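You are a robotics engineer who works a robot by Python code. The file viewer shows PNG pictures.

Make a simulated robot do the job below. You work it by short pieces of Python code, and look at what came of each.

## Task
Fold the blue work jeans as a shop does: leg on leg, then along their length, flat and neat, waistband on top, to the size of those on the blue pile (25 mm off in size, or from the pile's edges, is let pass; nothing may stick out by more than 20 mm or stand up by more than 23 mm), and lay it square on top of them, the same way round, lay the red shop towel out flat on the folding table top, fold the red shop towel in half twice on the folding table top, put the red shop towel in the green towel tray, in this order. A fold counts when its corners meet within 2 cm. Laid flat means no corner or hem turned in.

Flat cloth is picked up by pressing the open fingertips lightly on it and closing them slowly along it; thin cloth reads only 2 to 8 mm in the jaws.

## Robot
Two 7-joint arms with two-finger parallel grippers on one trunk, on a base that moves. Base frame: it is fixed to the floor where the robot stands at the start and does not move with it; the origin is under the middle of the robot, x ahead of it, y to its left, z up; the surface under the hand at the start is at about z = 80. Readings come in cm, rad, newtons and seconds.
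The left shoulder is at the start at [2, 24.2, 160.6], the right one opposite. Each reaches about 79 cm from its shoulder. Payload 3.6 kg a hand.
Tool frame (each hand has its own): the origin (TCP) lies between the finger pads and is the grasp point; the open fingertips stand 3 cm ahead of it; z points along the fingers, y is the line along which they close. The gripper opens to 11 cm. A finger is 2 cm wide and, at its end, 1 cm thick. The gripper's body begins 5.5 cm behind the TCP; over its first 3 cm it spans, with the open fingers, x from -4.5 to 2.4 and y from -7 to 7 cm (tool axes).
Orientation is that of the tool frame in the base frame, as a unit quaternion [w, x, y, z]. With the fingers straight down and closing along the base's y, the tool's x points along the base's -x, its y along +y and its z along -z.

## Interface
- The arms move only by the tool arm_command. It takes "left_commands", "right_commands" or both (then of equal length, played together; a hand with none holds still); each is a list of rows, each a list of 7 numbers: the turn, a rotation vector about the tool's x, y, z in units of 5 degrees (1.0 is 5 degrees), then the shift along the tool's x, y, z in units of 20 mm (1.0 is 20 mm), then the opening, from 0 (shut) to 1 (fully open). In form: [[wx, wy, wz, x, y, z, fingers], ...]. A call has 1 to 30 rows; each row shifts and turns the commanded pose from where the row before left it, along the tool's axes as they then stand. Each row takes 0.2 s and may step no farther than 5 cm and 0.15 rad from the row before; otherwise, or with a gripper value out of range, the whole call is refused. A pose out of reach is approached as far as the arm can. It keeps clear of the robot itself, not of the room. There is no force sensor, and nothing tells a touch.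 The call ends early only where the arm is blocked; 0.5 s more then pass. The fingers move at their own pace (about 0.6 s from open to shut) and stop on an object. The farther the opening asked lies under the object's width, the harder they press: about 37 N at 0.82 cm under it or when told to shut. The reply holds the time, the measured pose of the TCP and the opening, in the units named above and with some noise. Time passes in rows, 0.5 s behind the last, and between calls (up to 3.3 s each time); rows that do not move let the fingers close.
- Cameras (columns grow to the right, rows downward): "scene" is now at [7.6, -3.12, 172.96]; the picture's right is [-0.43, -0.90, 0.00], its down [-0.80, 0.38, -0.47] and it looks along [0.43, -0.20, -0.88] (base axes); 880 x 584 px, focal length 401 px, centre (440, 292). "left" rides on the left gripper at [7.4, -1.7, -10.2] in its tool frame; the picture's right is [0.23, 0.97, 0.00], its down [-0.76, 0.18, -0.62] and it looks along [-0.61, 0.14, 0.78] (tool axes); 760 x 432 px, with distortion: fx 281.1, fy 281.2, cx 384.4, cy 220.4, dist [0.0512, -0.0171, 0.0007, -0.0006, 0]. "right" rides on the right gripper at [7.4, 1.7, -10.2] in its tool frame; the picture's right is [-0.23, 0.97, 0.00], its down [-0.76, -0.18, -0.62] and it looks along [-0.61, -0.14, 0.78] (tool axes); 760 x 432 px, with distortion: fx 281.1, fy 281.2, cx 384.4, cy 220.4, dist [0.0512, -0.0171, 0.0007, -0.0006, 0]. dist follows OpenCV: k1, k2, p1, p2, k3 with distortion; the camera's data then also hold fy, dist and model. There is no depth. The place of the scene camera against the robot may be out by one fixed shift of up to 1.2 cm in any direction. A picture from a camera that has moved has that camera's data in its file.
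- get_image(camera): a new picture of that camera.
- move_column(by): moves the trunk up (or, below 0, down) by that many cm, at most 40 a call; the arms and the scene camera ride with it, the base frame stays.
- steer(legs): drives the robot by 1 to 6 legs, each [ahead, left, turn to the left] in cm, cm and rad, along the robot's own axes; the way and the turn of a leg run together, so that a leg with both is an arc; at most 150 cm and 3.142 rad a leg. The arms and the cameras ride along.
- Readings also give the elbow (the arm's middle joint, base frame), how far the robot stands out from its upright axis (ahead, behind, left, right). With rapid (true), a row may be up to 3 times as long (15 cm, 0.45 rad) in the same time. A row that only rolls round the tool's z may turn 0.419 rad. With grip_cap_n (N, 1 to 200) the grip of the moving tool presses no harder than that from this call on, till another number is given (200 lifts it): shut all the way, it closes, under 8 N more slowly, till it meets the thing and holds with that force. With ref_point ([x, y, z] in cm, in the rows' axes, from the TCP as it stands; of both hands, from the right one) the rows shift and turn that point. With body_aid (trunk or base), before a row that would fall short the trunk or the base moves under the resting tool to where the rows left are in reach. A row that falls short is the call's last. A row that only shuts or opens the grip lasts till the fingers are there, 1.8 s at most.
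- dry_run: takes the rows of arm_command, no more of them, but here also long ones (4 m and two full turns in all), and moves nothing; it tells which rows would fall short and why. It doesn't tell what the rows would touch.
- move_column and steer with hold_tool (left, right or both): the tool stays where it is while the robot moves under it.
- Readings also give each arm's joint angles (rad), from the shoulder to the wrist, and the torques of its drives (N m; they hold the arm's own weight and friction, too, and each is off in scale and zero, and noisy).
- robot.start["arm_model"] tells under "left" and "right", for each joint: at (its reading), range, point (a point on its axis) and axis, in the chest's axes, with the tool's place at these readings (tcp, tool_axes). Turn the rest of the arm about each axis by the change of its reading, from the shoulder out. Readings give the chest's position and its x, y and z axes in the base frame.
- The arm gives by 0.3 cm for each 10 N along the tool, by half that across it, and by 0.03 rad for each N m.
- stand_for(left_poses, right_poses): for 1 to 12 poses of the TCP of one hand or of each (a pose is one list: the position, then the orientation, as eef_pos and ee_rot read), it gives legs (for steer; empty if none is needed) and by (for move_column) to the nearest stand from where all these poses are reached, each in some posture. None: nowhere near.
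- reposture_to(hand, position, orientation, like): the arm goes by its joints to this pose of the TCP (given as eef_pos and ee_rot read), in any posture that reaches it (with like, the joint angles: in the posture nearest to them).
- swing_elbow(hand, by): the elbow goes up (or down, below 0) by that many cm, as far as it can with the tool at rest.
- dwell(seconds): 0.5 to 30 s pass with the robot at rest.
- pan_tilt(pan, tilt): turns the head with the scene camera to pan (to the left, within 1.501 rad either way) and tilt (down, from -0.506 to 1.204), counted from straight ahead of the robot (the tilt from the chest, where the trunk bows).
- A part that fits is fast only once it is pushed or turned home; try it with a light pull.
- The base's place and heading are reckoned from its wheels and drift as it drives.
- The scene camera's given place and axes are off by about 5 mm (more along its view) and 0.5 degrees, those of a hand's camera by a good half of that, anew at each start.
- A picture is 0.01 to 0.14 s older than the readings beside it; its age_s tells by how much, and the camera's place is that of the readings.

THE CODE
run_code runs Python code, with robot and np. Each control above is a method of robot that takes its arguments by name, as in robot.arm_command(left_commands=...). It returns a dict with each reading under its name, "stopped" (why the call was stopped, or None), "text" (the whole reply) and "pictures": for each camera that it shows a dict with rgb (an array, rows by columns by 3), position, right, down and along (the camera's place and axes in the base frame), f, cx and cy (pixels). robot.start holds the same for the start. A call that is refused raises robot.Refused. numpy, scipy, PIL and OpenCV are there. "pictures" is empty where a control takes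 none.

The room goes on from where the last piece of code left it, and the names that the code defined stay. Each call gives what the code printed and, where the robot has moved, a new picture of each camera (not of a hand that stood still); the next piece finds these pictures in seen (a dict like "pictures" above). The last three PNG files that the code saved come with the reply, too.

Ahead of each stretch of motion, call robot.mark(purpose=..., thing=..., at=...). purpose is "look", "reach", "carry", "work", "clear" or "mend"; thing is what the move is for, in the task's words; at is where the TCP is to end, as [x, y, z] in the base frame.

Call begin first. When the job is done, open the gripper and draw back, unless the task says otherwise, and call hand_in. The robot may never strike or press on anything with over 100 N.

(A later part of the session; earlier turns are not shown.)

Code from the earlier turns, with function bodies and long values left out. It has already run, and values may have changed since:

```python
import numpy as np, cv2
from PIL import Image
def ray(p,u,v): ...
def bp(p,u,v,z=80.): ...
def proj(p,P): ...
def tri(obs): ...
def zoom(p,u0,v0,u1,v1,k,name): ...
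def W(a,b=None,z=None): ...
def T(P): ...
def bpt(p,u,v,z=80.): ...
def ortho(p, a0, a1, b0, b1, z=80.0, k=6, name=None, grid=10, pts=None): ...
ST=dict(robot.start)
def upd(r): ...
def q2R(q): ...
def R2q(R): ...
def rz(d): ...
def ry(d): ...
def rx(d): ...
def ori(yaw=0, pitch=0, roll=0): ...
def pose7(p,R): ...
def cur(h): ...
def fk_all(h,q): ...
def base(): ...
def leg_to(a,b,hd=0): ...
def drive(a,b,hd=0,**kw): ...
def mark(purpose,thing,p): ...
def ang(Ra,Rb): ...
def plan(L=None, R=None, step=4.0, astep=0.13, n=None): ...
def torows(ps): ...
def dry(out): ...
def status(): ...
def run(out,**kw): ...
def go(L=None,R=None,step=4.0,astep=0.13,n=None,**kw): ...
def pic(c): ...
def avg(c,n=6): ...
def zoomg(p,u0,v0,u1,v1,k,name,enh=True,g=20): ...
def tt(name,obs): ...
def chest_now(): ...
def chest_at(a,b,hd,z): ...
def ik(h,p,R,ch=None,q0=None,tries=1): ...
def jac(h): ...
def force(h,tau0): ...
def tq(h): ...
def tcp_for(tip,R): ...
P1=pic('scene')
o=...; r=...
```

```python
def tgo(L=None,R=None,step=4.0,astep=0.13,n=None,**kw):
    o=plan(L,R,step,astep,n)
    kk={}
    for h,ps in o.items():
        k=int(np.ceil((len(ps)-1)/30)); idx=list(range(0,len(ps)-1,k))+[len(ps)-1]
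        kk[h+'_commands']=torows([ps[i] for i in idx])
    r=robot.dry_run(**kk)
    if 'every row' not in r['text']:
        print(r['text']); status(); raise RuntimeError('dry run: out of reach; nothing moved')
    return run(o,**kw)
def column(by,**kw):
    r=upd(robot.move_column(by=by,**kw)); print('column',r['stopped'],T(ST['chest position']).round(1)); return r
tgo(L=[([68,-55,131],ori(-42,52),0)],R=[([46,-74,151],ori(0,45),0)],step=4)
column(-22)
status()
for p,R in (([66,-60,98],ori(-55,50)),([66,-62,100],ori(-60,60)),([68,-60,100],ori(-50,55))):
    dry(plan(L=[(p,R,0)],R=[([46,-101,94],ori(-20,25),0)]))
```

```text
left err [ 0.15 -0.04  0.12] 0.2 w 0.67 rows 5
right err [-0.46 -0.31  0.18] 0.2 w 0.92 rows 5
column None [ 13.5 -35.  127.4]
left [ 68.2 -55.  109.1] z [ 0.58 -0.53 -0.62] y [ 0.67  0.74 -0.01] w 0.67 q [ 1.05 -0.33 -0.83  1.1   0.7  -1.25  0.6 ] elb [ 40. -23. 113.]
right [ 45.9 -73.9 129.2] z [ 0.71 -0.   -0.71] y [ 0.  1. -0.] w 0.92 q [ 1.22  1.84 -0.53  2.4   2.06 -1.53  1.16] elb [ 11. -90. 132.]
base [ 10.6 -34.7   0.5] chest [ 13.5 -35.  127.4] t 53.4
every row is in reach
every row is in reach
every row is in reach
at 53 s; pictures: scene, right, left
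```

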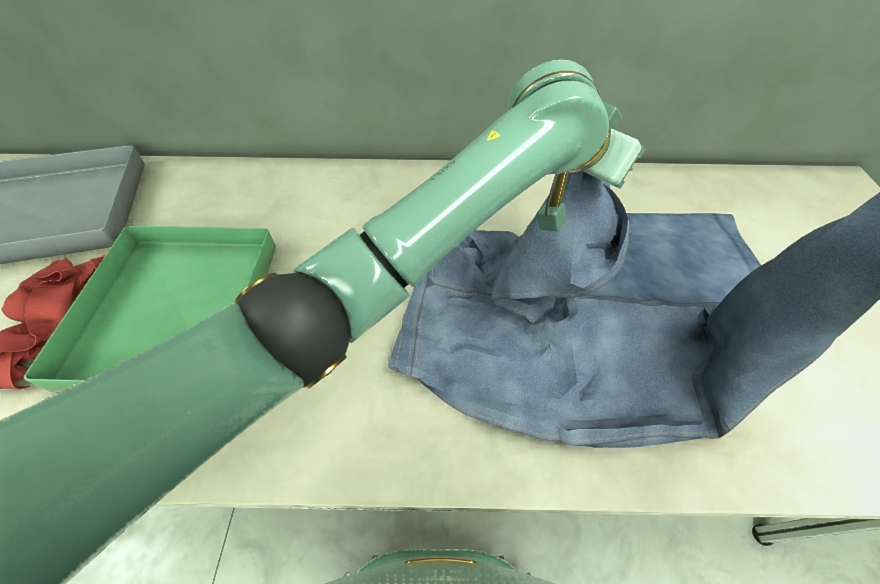

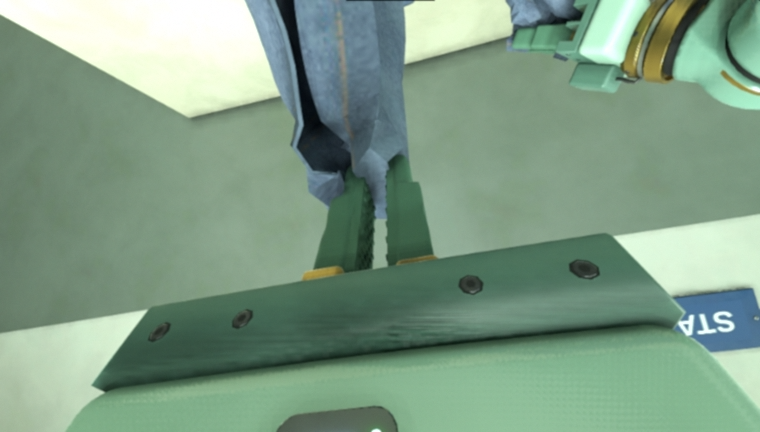

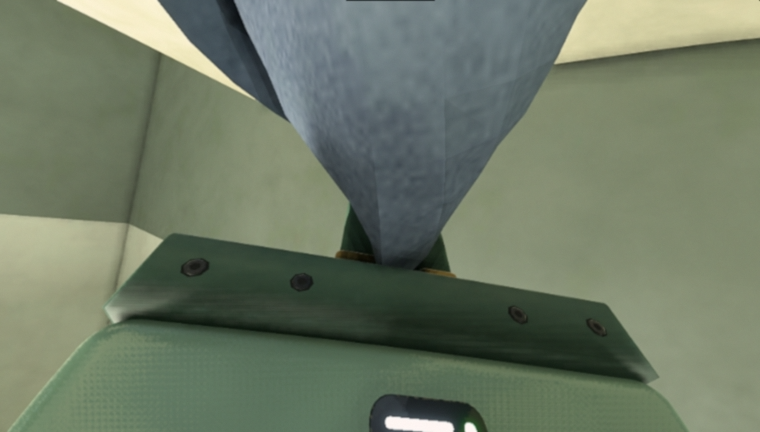

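```python
tgo(L=[([68,-64,99],ori(-55,58),0)],R=[([48,-107,92],ori(-35,35),0)],step=4)
mark('clear','blue work jeans',[58,-10,108])
tgo(L=[(None,None,0.7),([64,-56,112],ori(-50,50),0.8),([60,-12,106],ori(-60,15),0.8)],R=[(None,None,0.7),([46,-100,106],ori(-25,30),0.8),([44,-56,104],ori(45,15),0.8)],step=4.5,n=[3,0,0])
status()
```

```text
left hand would fall short: row 10, 11, 12, 13 (row 10: joint 2 at its end (1 is at the shoulder); short by 1.1 cm and 0.017 rad; the last pose is in reach with the trunk moved by -15.0 cm; with body_aid the robot looks for a place from which the rows are in reach)
left [ 68.2 -55.  109.1] z [ 0.58 -0.53 -0.62] y [ 0.67  0.74 -0.01] w 0.67 q [ 1.05 -0.33 -0.83  1.1   0.7  -1.25  0.6 ] elb [ 40. -23. 113.]
right [ 45.9 -73.9 129.2] z [ 0.71 -0.   -0.71] y [ 0.  1. -0.] w 0.92 q [ 1.22  1.84 -0.53  2.4   2.06 -1.53  1.16] elb [ 11. -90. 132.]
base [ 10.6 -34.7   0.5] chest [ 13.5 -35.  127.4] t 53.4
Traceback (most recent call last):
  File "code29", line 2, in <module>
    tgo(L=[([68,-64,99],ori(-55,58),0)],R=[([48,-107,92],ori(-35,35),0)],step=4)
    ~~~^^^^^^^^^^^^^^^^^^^^^^^^^^^^^^^^^^^^^^^^^^^^^^^^^^^^^^^^^^^^^^^^^^^^^^^^^
  File "code28", line 10, in tgo
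    print(r['text']); status(); raise RuntimeError('dry run: out of reach; nothing moved')
                                ^^^^^^^^^^^^^^^^^^^^^^^^^^^^^^^^^^^^^^^^^^^^^^^^^^^^^^^^^^
RuntimeError: dry run: out of reach; nothing moved
at 56 s; pictures: scene
```

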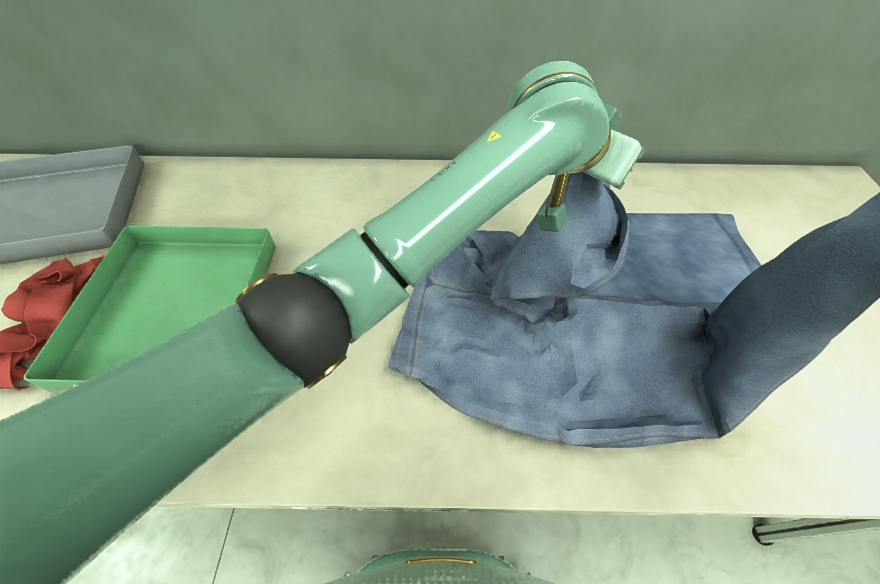

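```python
tgo(L=[([66,-62,100],ori(-60,60),0)],R=[([48,-107,92],ori(-35,35),0)],step=4)
mark('clear','blue work jeans',[58,-10,108])
tgo(L=[(None,None,0.7),([63,-52,112],ori(-55,50),0.8),([62,-12,106],ori(-60,15),0.8)],R=[(None,None,0.7),([46,-100,106],ori(-25,30),0.8),([44,-56,104],ori(45,15),0.8)],step=4.5,n=[3,0,0])
status()
```

```text
left err [ 0.04  0.2  -0.15] 0.4 w 0.67 rows 13
right err [-0.06 -0.13 -0.02] 0.1 w 0.31 rows 13
left err [ 0.31 -0.08 -0.36] 0.4 w 8.75 rows 17
right err [-0.48  0.04  0.13] 0.4 w 8.79 rows 17
left [ 62.3 -12.1 105.6] z [ 0.13 -0.22 -0.97] y [ 0.87  0.5  -0.  ] w 8.75 q [ 1.15  0.77 -0.96  1.67  1.94 -1.95  0.34] elb [ 37.   9. 117.]
right [ 43.5 -56.  104.1] z [ 0.19  0.18 -0.97] y [-0.7   0.71  0.  ] w 8.79 q [ 1.25  1.16 -1.34  2.49  1.73 -1.66  1.04] elb [ 30. -86. 122.]
base [ 10.6 -34.7   0.5] chest [ 13.6 -35.  127.5] t 64.2
at 64 s; pictures: scene, right, left
```

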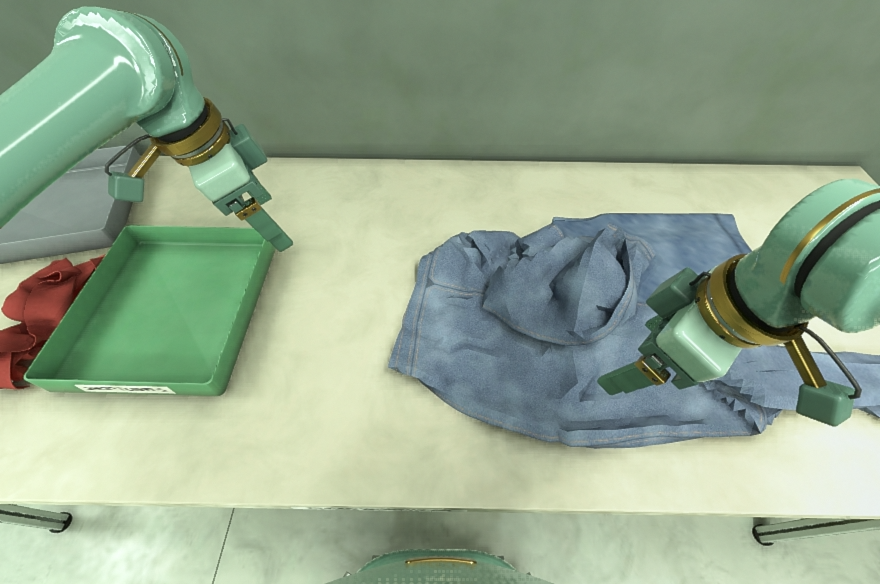

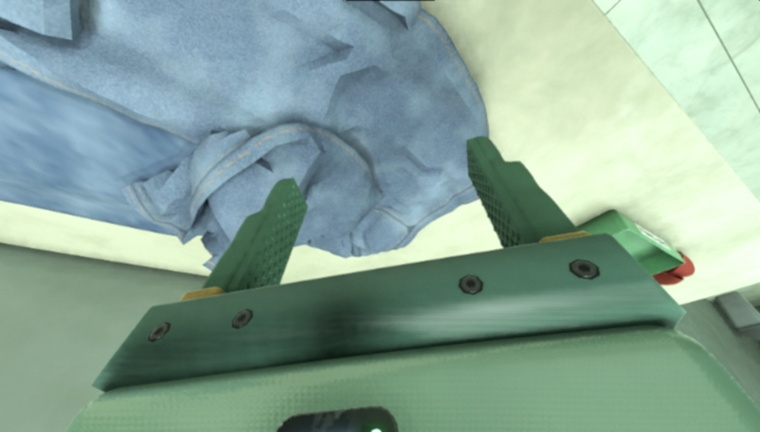

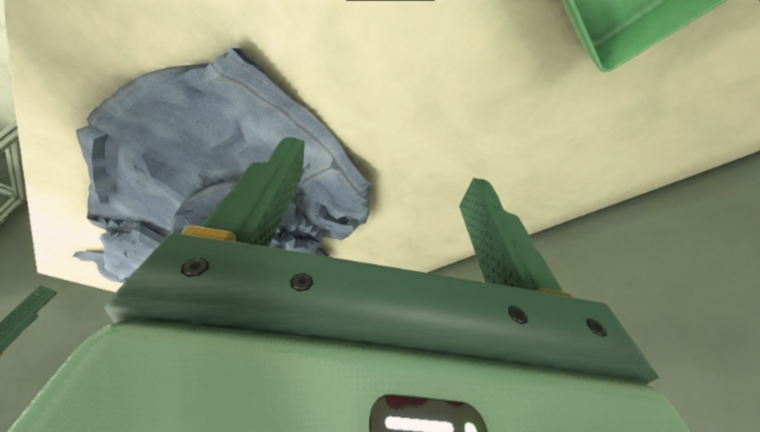

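```python
S4={c:avg(c,5) for c in ('scene','left','right')}
zoomg(S4['scene'],375,210,575,440,5,'a.png')
zoomg(S4['left'],190,35,390,265,5,'b.png')
ortho(S4['scene'],28,100,-125,0,z=80.5,k=10,name='c.png');
```

```text
at 64 s; pictures: a.png, b.png, c.png
```

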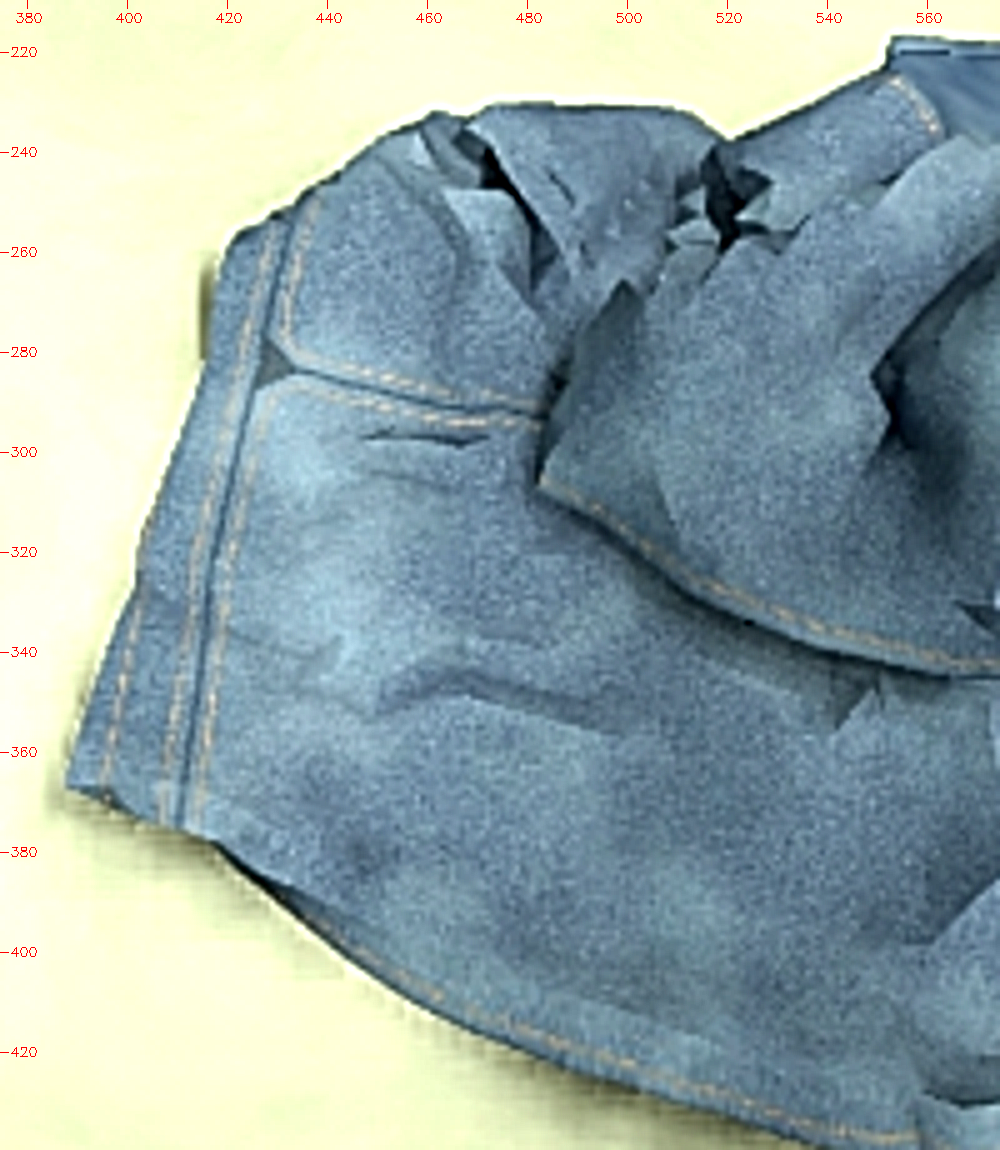

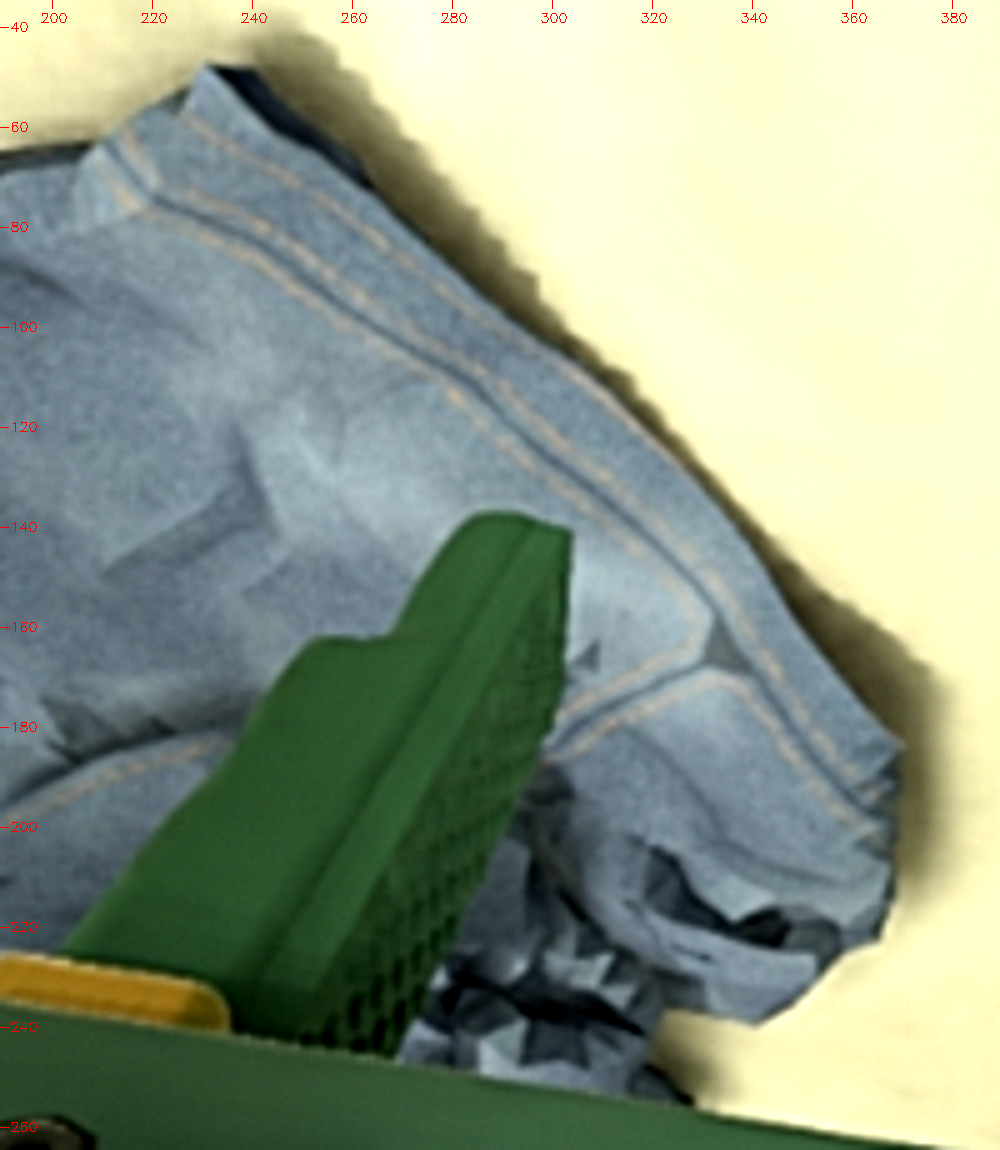

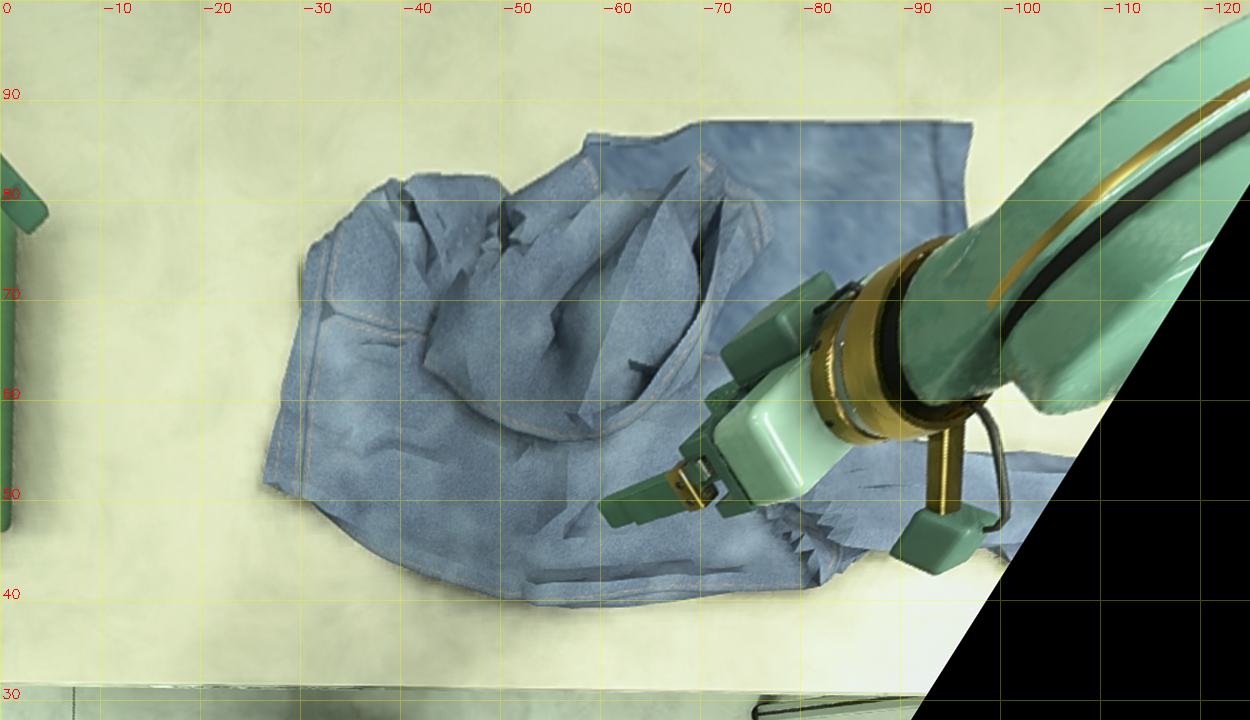

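```python
tt('near corner',[(S4['scene'],388,367),(S4['left'],231,48)])
tt('centre',[(S4['scene'],429,283),(S4['left'],335,164),(S4['right'],408,228)])
tt('far end',[(S4['scene'],421,258),(S4['left'],369,184)])
tt('band near',[(S4['scene'],411,375),(S4['left'],210,63)])
mark('reach','blue work jeans',[68,-20,89])
tgo(L=[([66,-17,90],ori(-90,35),0.7)],step=4)
status()
```

```text
near corner [ 51.5 -26.6  81.4] [(0.8, -1.1), (-1.0, -2.3)]
centre [ 69.  -32.8  80.9] [(0.6, -2.4), (0.2, 0.9), (1.8, -2.4)]
far end [ 74.4 -31.1  81.8] [(0.5, -2.2), (-1.1, -2.6)]
band near [ 50.3 -30.3  80.9] [(0.6, -0.8), (-0.8, -1.6)]
left err [-0.3  -0.14  0.15] 0.4 w 7.69 rows 5
left [ 65.7 -17.1  90.2] z [-0.   -0.58 -0.82] y [ 1. -0. -0.] w 7.69 q [ 0.89  0.44 -0.75  1.04  1.88 -1.63 -0.84] elb [ 38.   1. 109.]
right [ 43.5 -55.9 104.1] z [ 0.19  0.18 -0.97] y [-0.7   0.71  0.  ] w 8.79 q [ 1.25  1.16 -1.34  2.49  1.73 -1.66  1.04] elb [ 30. -86. 122.]
base [ 10.6 -34.7   0.5] chest [ 13.6 -34.9 127.5] t 65.6
at 66 s; pictures: scene, left
```

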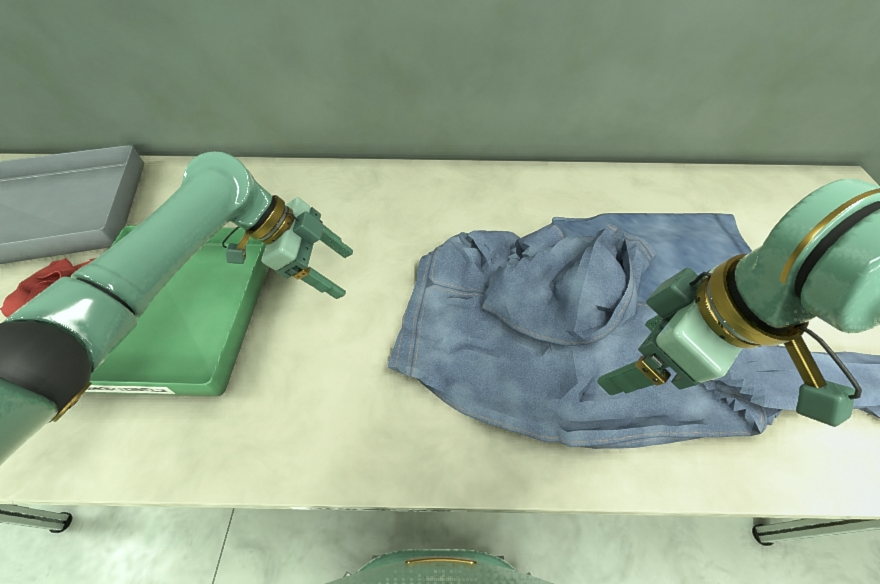

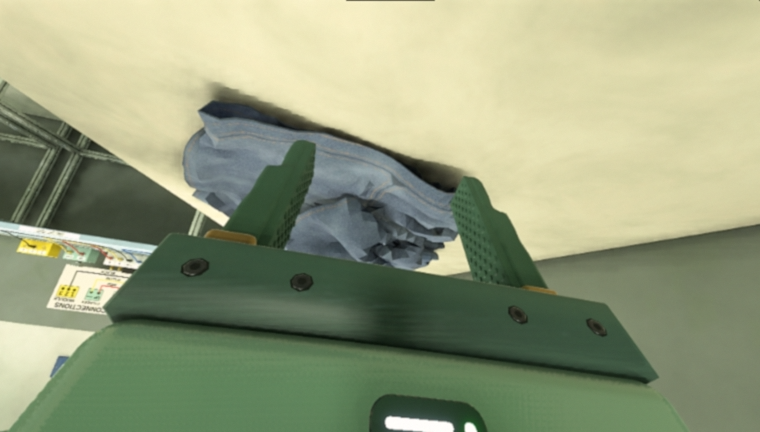

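```python
p=avg('left',8)
im=p['rgb'][70:250,170:480].astype(float)
im=255*(im/255)**0.6
im=cv2.resize(im,None,fx=5,fy=5,interpolation=cv2.INTER_CUBIC); im=im+1.2*(im-cv2.GaussianBlur(im,(0,0),6))
Image.fromarray(np.clip((im-50)*1.4,0,255).astype(np.uint8)[::-1,::-1]).save('a.png')
```

```text
at 66 s; pictures: a.png
```

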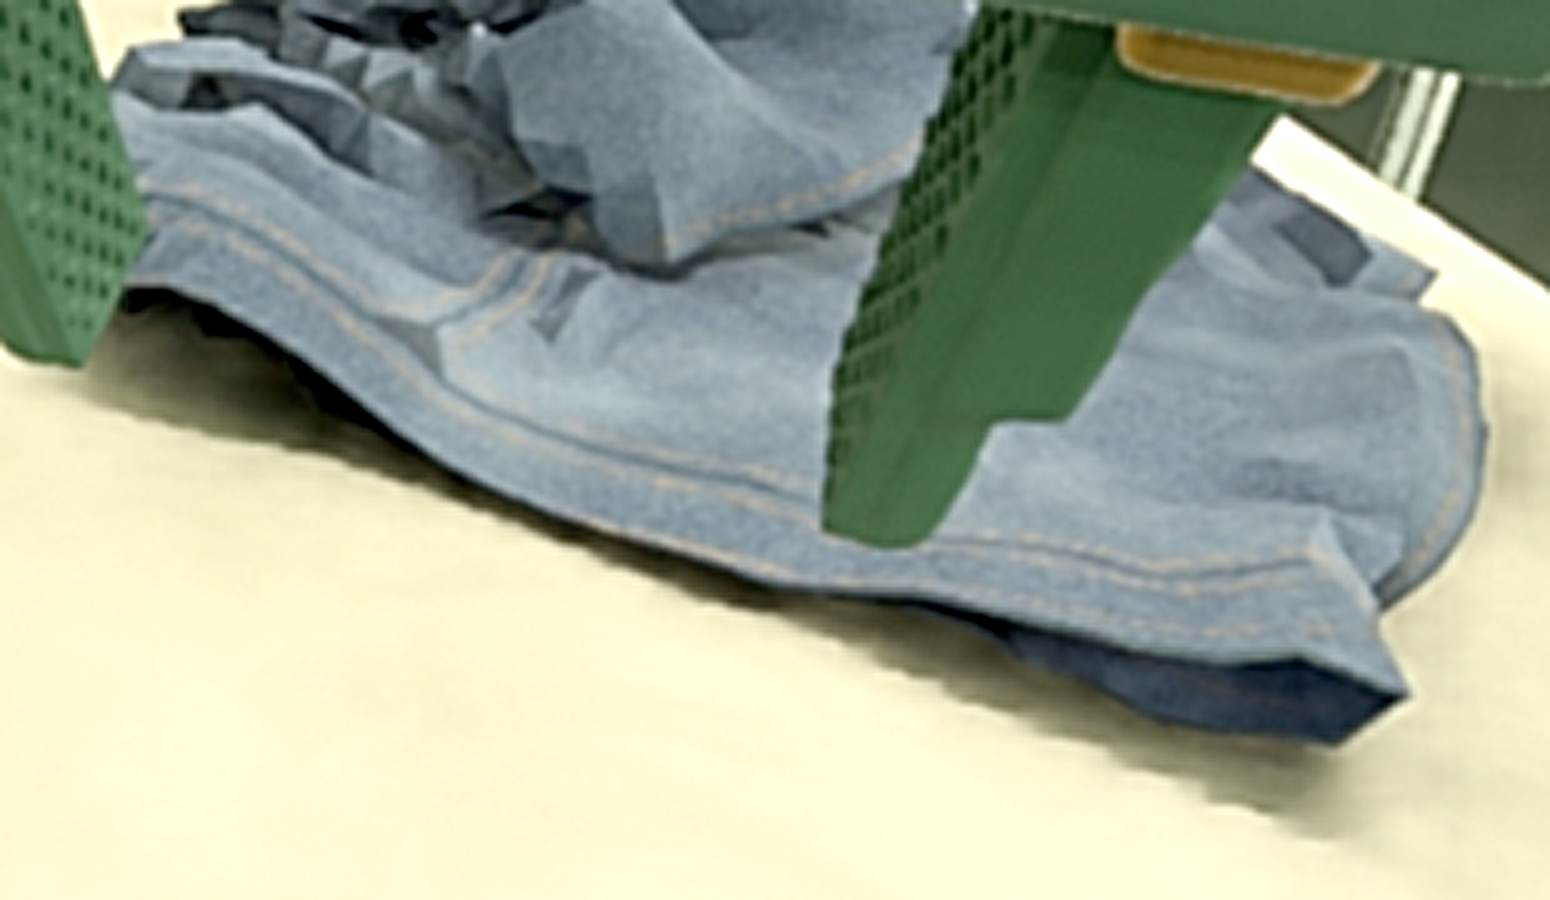

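```python
RR=ori(77,0)
pr=np.array([52.3,-28.7,83.0])
mark('reach','blue work jeans',pr)
tgo(L=[([63,-8,102],ori(-90,50),0.8),([62,-3,106],ori(-90,60),0.8)],R=[(pr+[0,-2,9],RR,0.58),(pr+[0,0,1.6],RR,0.58)],step=[4,2.5])
status()
```

```text
left err [-0.15  0.26  0.26] 0.5 w 8.75 rows 12
right err [ 0.55 -0.04 -0.05] 0.4 w 6.4 rows 12
left [ 61.9  -2.7 106.3] z [ 0.01 -0.86 -0.5 ] y [1.   0.01 0.  ] w 8.75 q [ 0.88  0.83 -0.53  1.15  2.66 -1.99 -0.8 ] elb [ 33.  11. 114.]
right [ 52.8 -28.7  84.6] z [-0.  0. -1.] y [-0.98  0.22  0.  ] w 6.4 q [ 1.08 -0.05 -1.56  1.15  1.52 -1.65  0.4 ] elb [ 42. -55. 111.]
base [ 10.6 -34.7   0.5] chest [ 13.6 -34.9 127.4] t 69.1
at 69 s; pictures: scene, right, left
```

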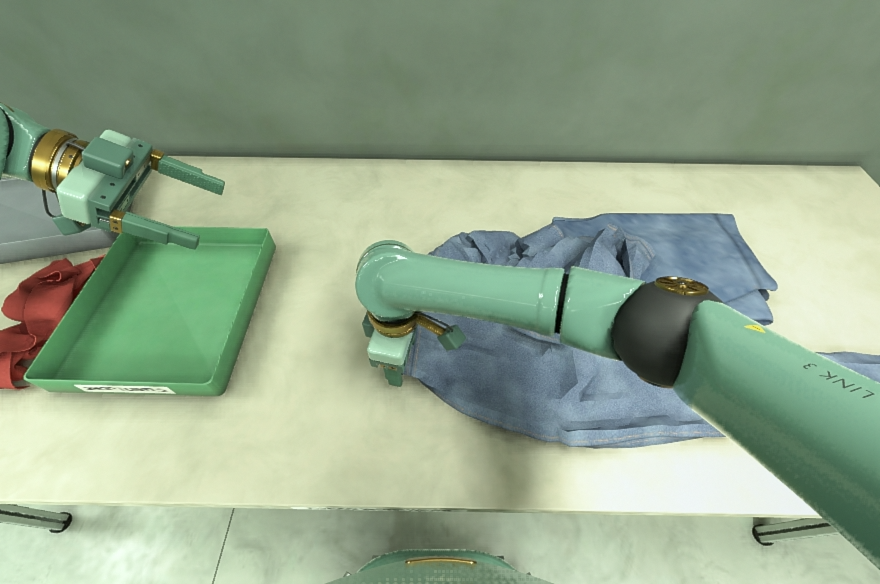

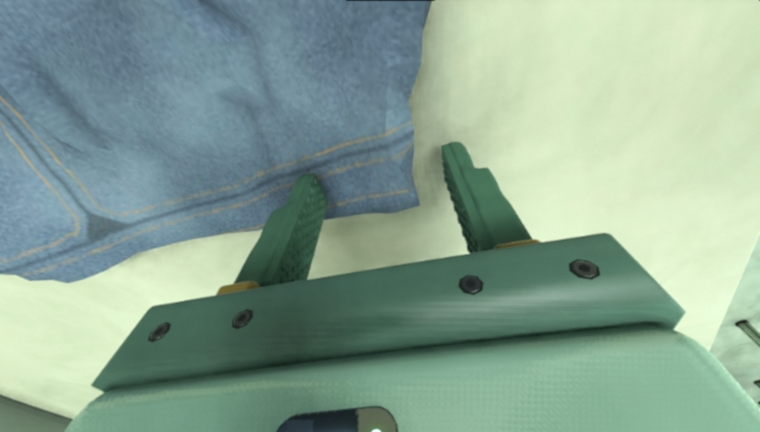

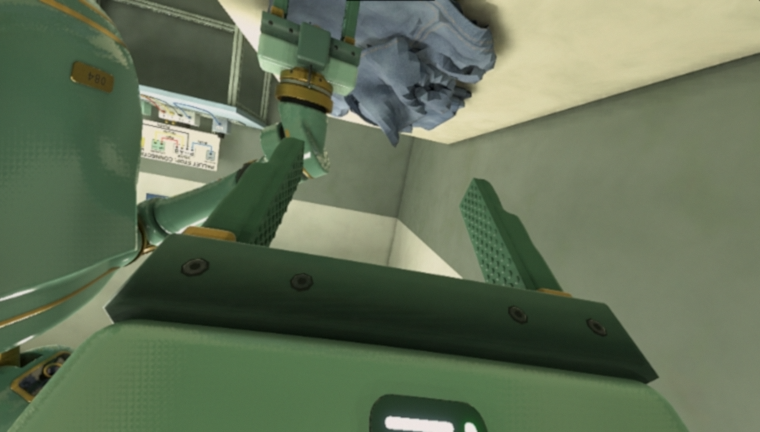

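```python
CMD={}
def sync(hs=('left','right')):
    upd(robot.get_image(camera='scene'))
    for h in hs: CMD[h]=cur(h)
_plan0=plan
def plan(L=None,R=None,step=4.0,astep=0.13,n=None):
    global cur
    c0=cur
    try:
        cur=lambda h: (CMD[h][0].copy(),CMD[h][1].copy())
        return _plan0(L,R,step,astep,n)
    finally: cur=c0
_run0=run
def run(out,**kw):
    try: r=_run0(out,**kw)
    except RuntimeError:
        sync(list(out)); raise
    for h in out: CMD[h]=(out[h][-1][0].copy(),out[h][-1][1].copy())
    return r
_drive0=drive; _column0=column
def drive(*a,**k):
    r=_drive0(*a,**k); sync(); return r
def column(*a,**k):
    r=_column0(*a,**k); sync(); return r
sync(); print(CMD['right'][0],CMD['left'][0])
t0=tq('right')
go(R=[([52.9,-28.9,82.95],RR,0.58)],step=1); print(cur('right')[0],force('right',t0))
mark('work','blue work jeans',[56,-24,134])
go(R=[(None,None,0),(None,None,0)],n=[7,2]); print(cur('right')[0],force('right',t0))
tgo(R=[([54,-26,100],ori(70,10),0),([56,-26,134],ori(50,40),0)],step=[3,4])
status()
```

```text
[ 52.84563689 -28.74304022  84.55      ] [ 61.85005253  -2.74426719 106.26      ]
right err [-0.08  0.24  0.37] 0.6 w 6.39 rows 2
[ 52.82013073 -28.65615273  83.32      ] [-1.7 -3.9 17.4]
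right err [0.06 0.07 0.4 ] 0.6 w 0.73 rows 9
[ 52.95652329 -28.82673137  83.35      ] [ 1.8 -1.9 15.5]
right err [-0.02  0.5   0.33] 0.8 w 0.58 rows 15
left [ 61.9  -2.9 106.2] z [ 0.01 -0.86 -0.5 ] y [1.   0.   0.01] w 8.75 q [ 0.88  0.84 -0.53  1.16  2.66 -1.99 -0.8 ] elb [ 33.  12. 113.]
right [ 56.  -25.5 134.3] z [ 0.4   0.49 -0.77] y [-0.77  0.64  0.  ] w 0.58 q [ 1.86  0.11 -1.09  1.59  1.96 -1.84  1.21] elb [ 46. -60. 135.]
base [ 10.6 -34.7   0.5] chest [ 13.7 -34.9 127.2] t 76.8
at 77 s; pictures: scene, right
```

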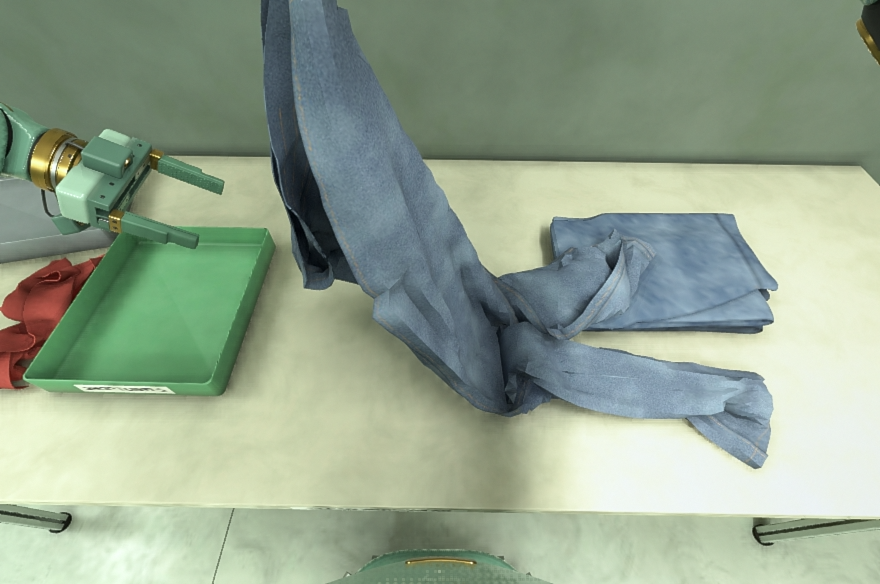

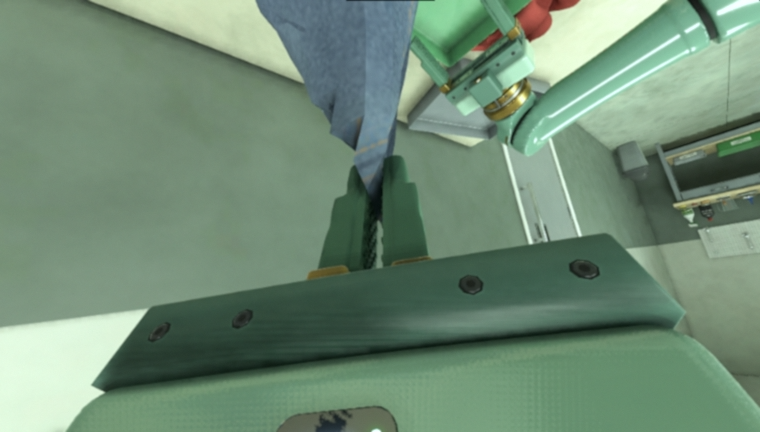

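```python
S5={c:avg(c,4) for c in ('scene','left','right')}
Image.fromarray(S5['left']['rgb']).save('a.png')
def zoomb(p,u0,v0,u1,v1,k,name,gam=0.7):
    q=dict(p); q['rgb']=(255*(p['rgb']/255.)**gam*0.8).astype(np.uint8); zoomg(q,u0,v0,u1,v1,k,name)
zoomb(S5['scene'],240,100,440,340,5,'b.png')
zoomb(S5['left'],230,0,470,260,4,'c.png')
status()
```

```text
left [ 61.9  -2.9 106.2] z [ 0.01 -0.86 -0.5 ] y [1.   0.   0.01] w 8.75 q [ 0.88  0.84 -0.53  1.16  2.66 -1.99 -0.8 ] elb [ 33.  12. 113.]
right [ 56.  -25.5 134.3] z [ 0.4   0.49 -0.77] y [-0.77  0.64  0.  ] w 0.58 q [ 1.86  0.11 -1.09  1.59  1.96 -1.84  1.21] elb [ 46. -60. 135.]
base [ 10.6 -34.7   0.5] chest [ 13.7 -34.9 127.2] t 76.8
at 80 s; pictures: a.png, b.png, c.png
```

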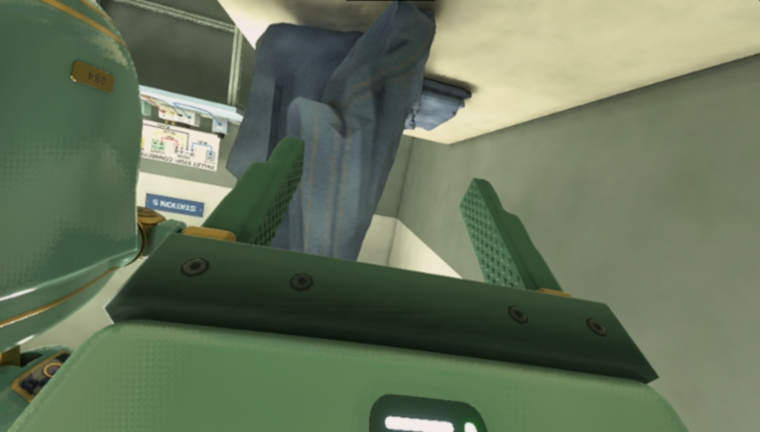

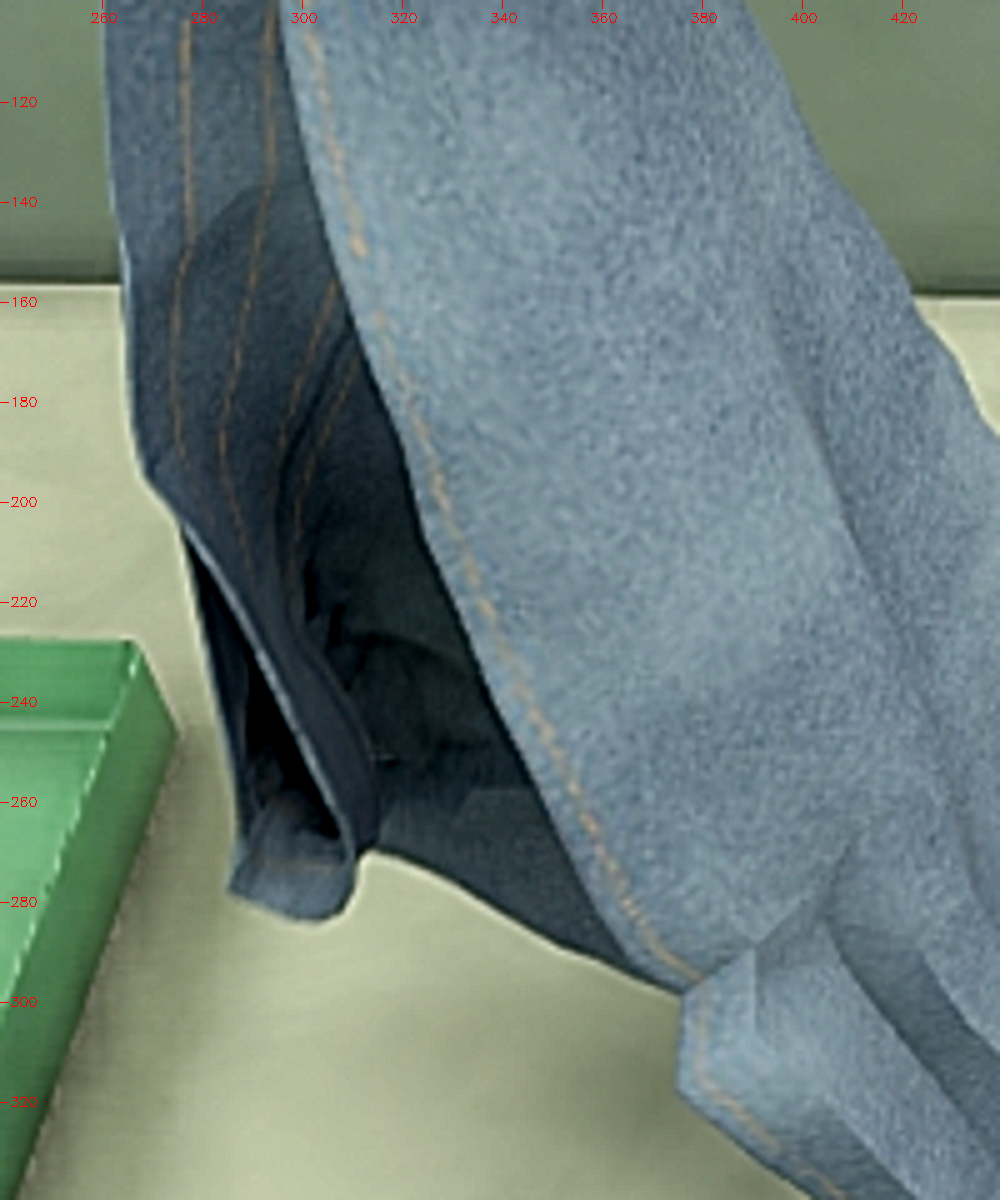

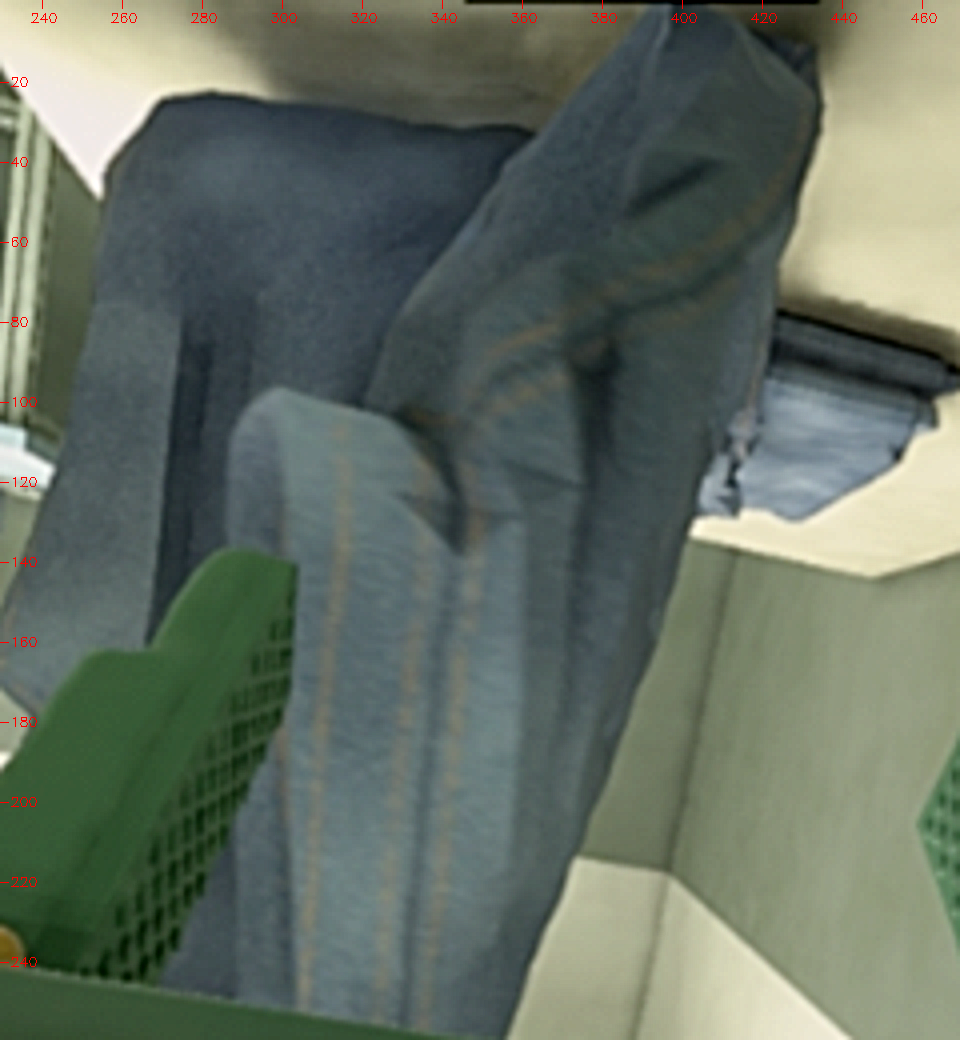

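```python
tt('lowest rim',[(S5['scene'],301,283.5),(S5['left'],298,97)])
tt('rim left',[(S5['scene'],286,277),(S5['left'],301,112)])
tt('rim right',[(S5['scene'],311,270),(S5['left'],287,112)])
tt('band base',[(S5['scene'],314,270),(S5['left'],324,103)])
for z in (96,98,100): print(z,bpt(S5['scene'],301,283.5,z))
p=pic('scene'); zoomb(p,240,100,440,340,5,'b.png')
```

```text
lowest rim [ 54.6 -16.9  99.2] [(0.1, -0.3), (-0.3, -0.3)]
rim left [ 55.1 -15.3 100.5] [(0.7, -2.6), (-3.3, -3.2)]
rim right [ 54.3 -18.4 100.9] [(-2.1, 6.8), (7.9, 7.8)]
band base [ 56.8 -18.1  99. ] [(-0.2, 0.8), (1.0, 1.1)]
96 [ 57.  -15.5  96. ]
98 [ 55.5 -16.3  98. ]
100 [ 54.  -17.2 100. ]
at 82 s; pictures: b.png
```

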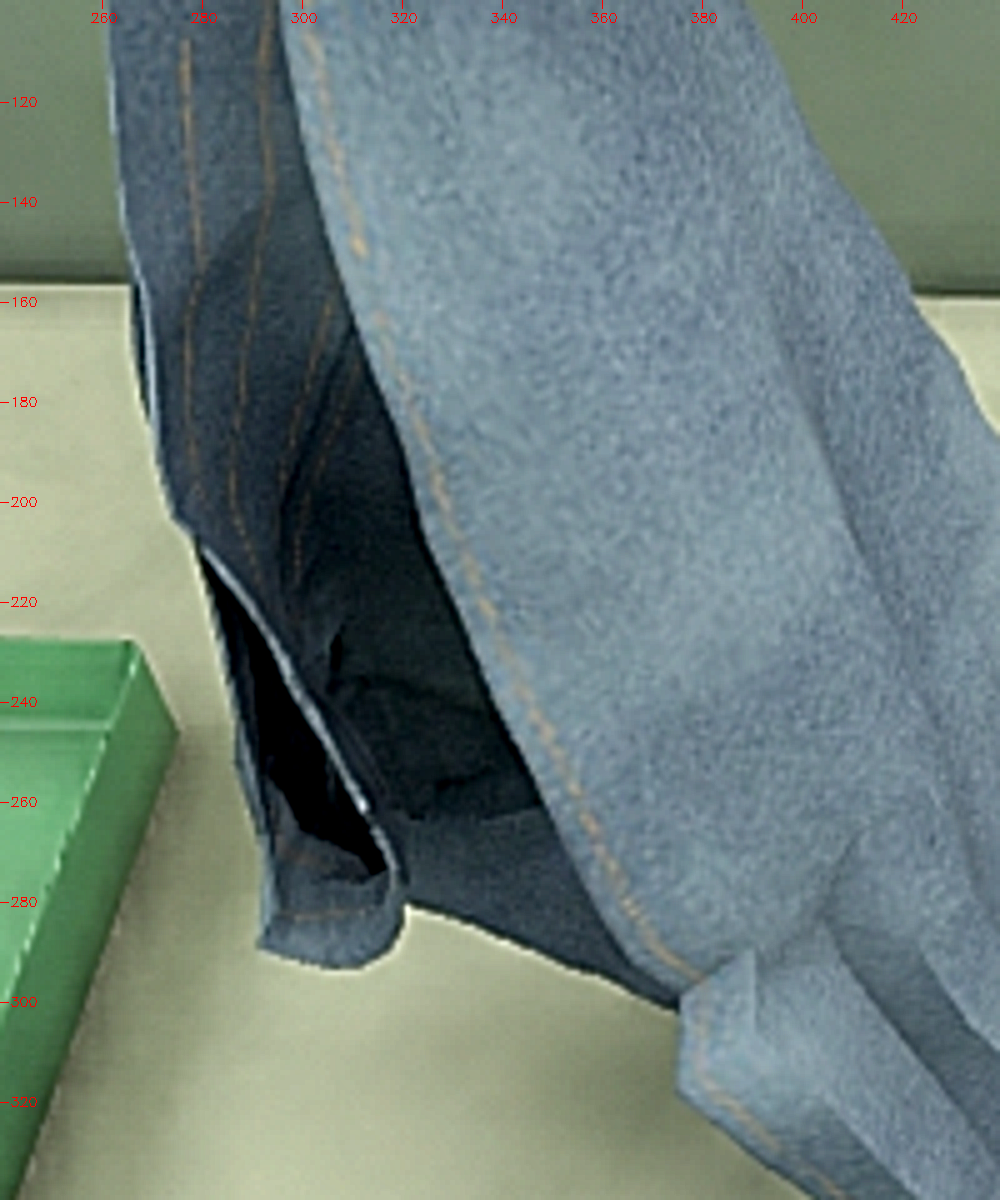

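```python
sync()
RL=ori(-28,66)
g=np.array([54.8,-17.3,101.3])
mark('reach','blue work jeans',g)
tgo(L=[([51.5,-8,105],ori(-50,62),0.75),(g-6.5*RL[:,2],RL,0.7)],step=4)
status()
```

```text
left err [-0.11 -0.12 -0.23] 0.1 w 7.67 rows 10
left [ 49.4 -14.6 103.7] z [ 0.81 -0.43 -0.41] y [ 0.47  0.88 -0.  ] w 7.67 q [-0.22  0.65 -0.1   2.48  0.74 -0.95  0.4 ] elb [ 11.   8. 103.]
right [ 56.  -25.5 134.2] z [ 0.41  0.49 -0.77] y [-0.77  0.64  0.  ] w 0.58 q [ 1.85  0.11 -1.09  1.6   1.95 -1.83  1.2 ] elb [ 46. -60. 135.]
base [ 10.6 -34.7   0.5] chest [ 13.4 -35.  127.5] t 85.2
at 85 s; pictures: scene, left
```

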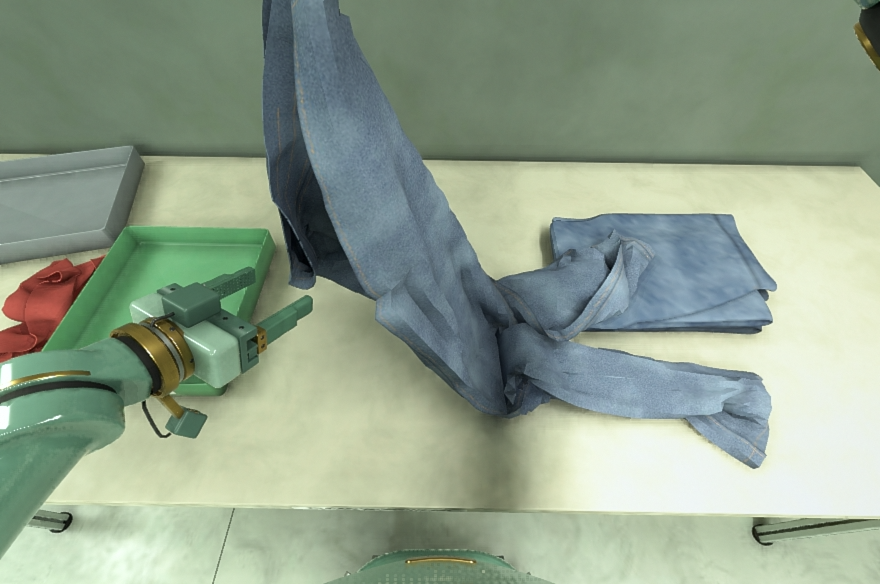

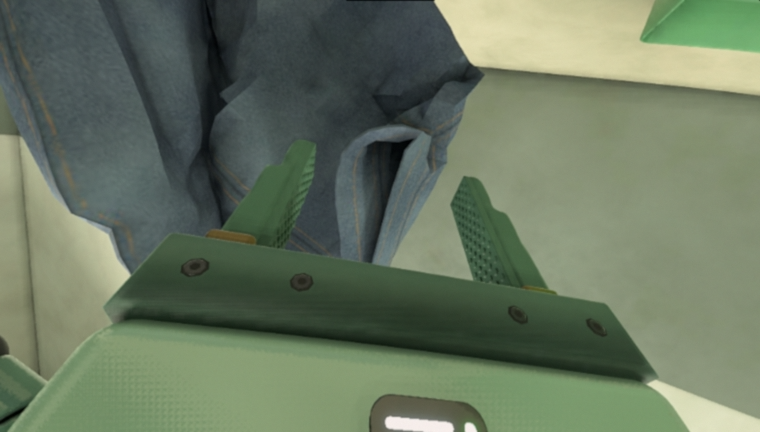

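```python
S6={c:pic(c) for c in ('scene','left')}
zoomb(S6['scene'],250,180,370,310,7,'a.png')
zoomb(S6['left'],310,60,490,270,5,'b.png')
```

```text
at 86 s; pictures: a.png, b.png
```

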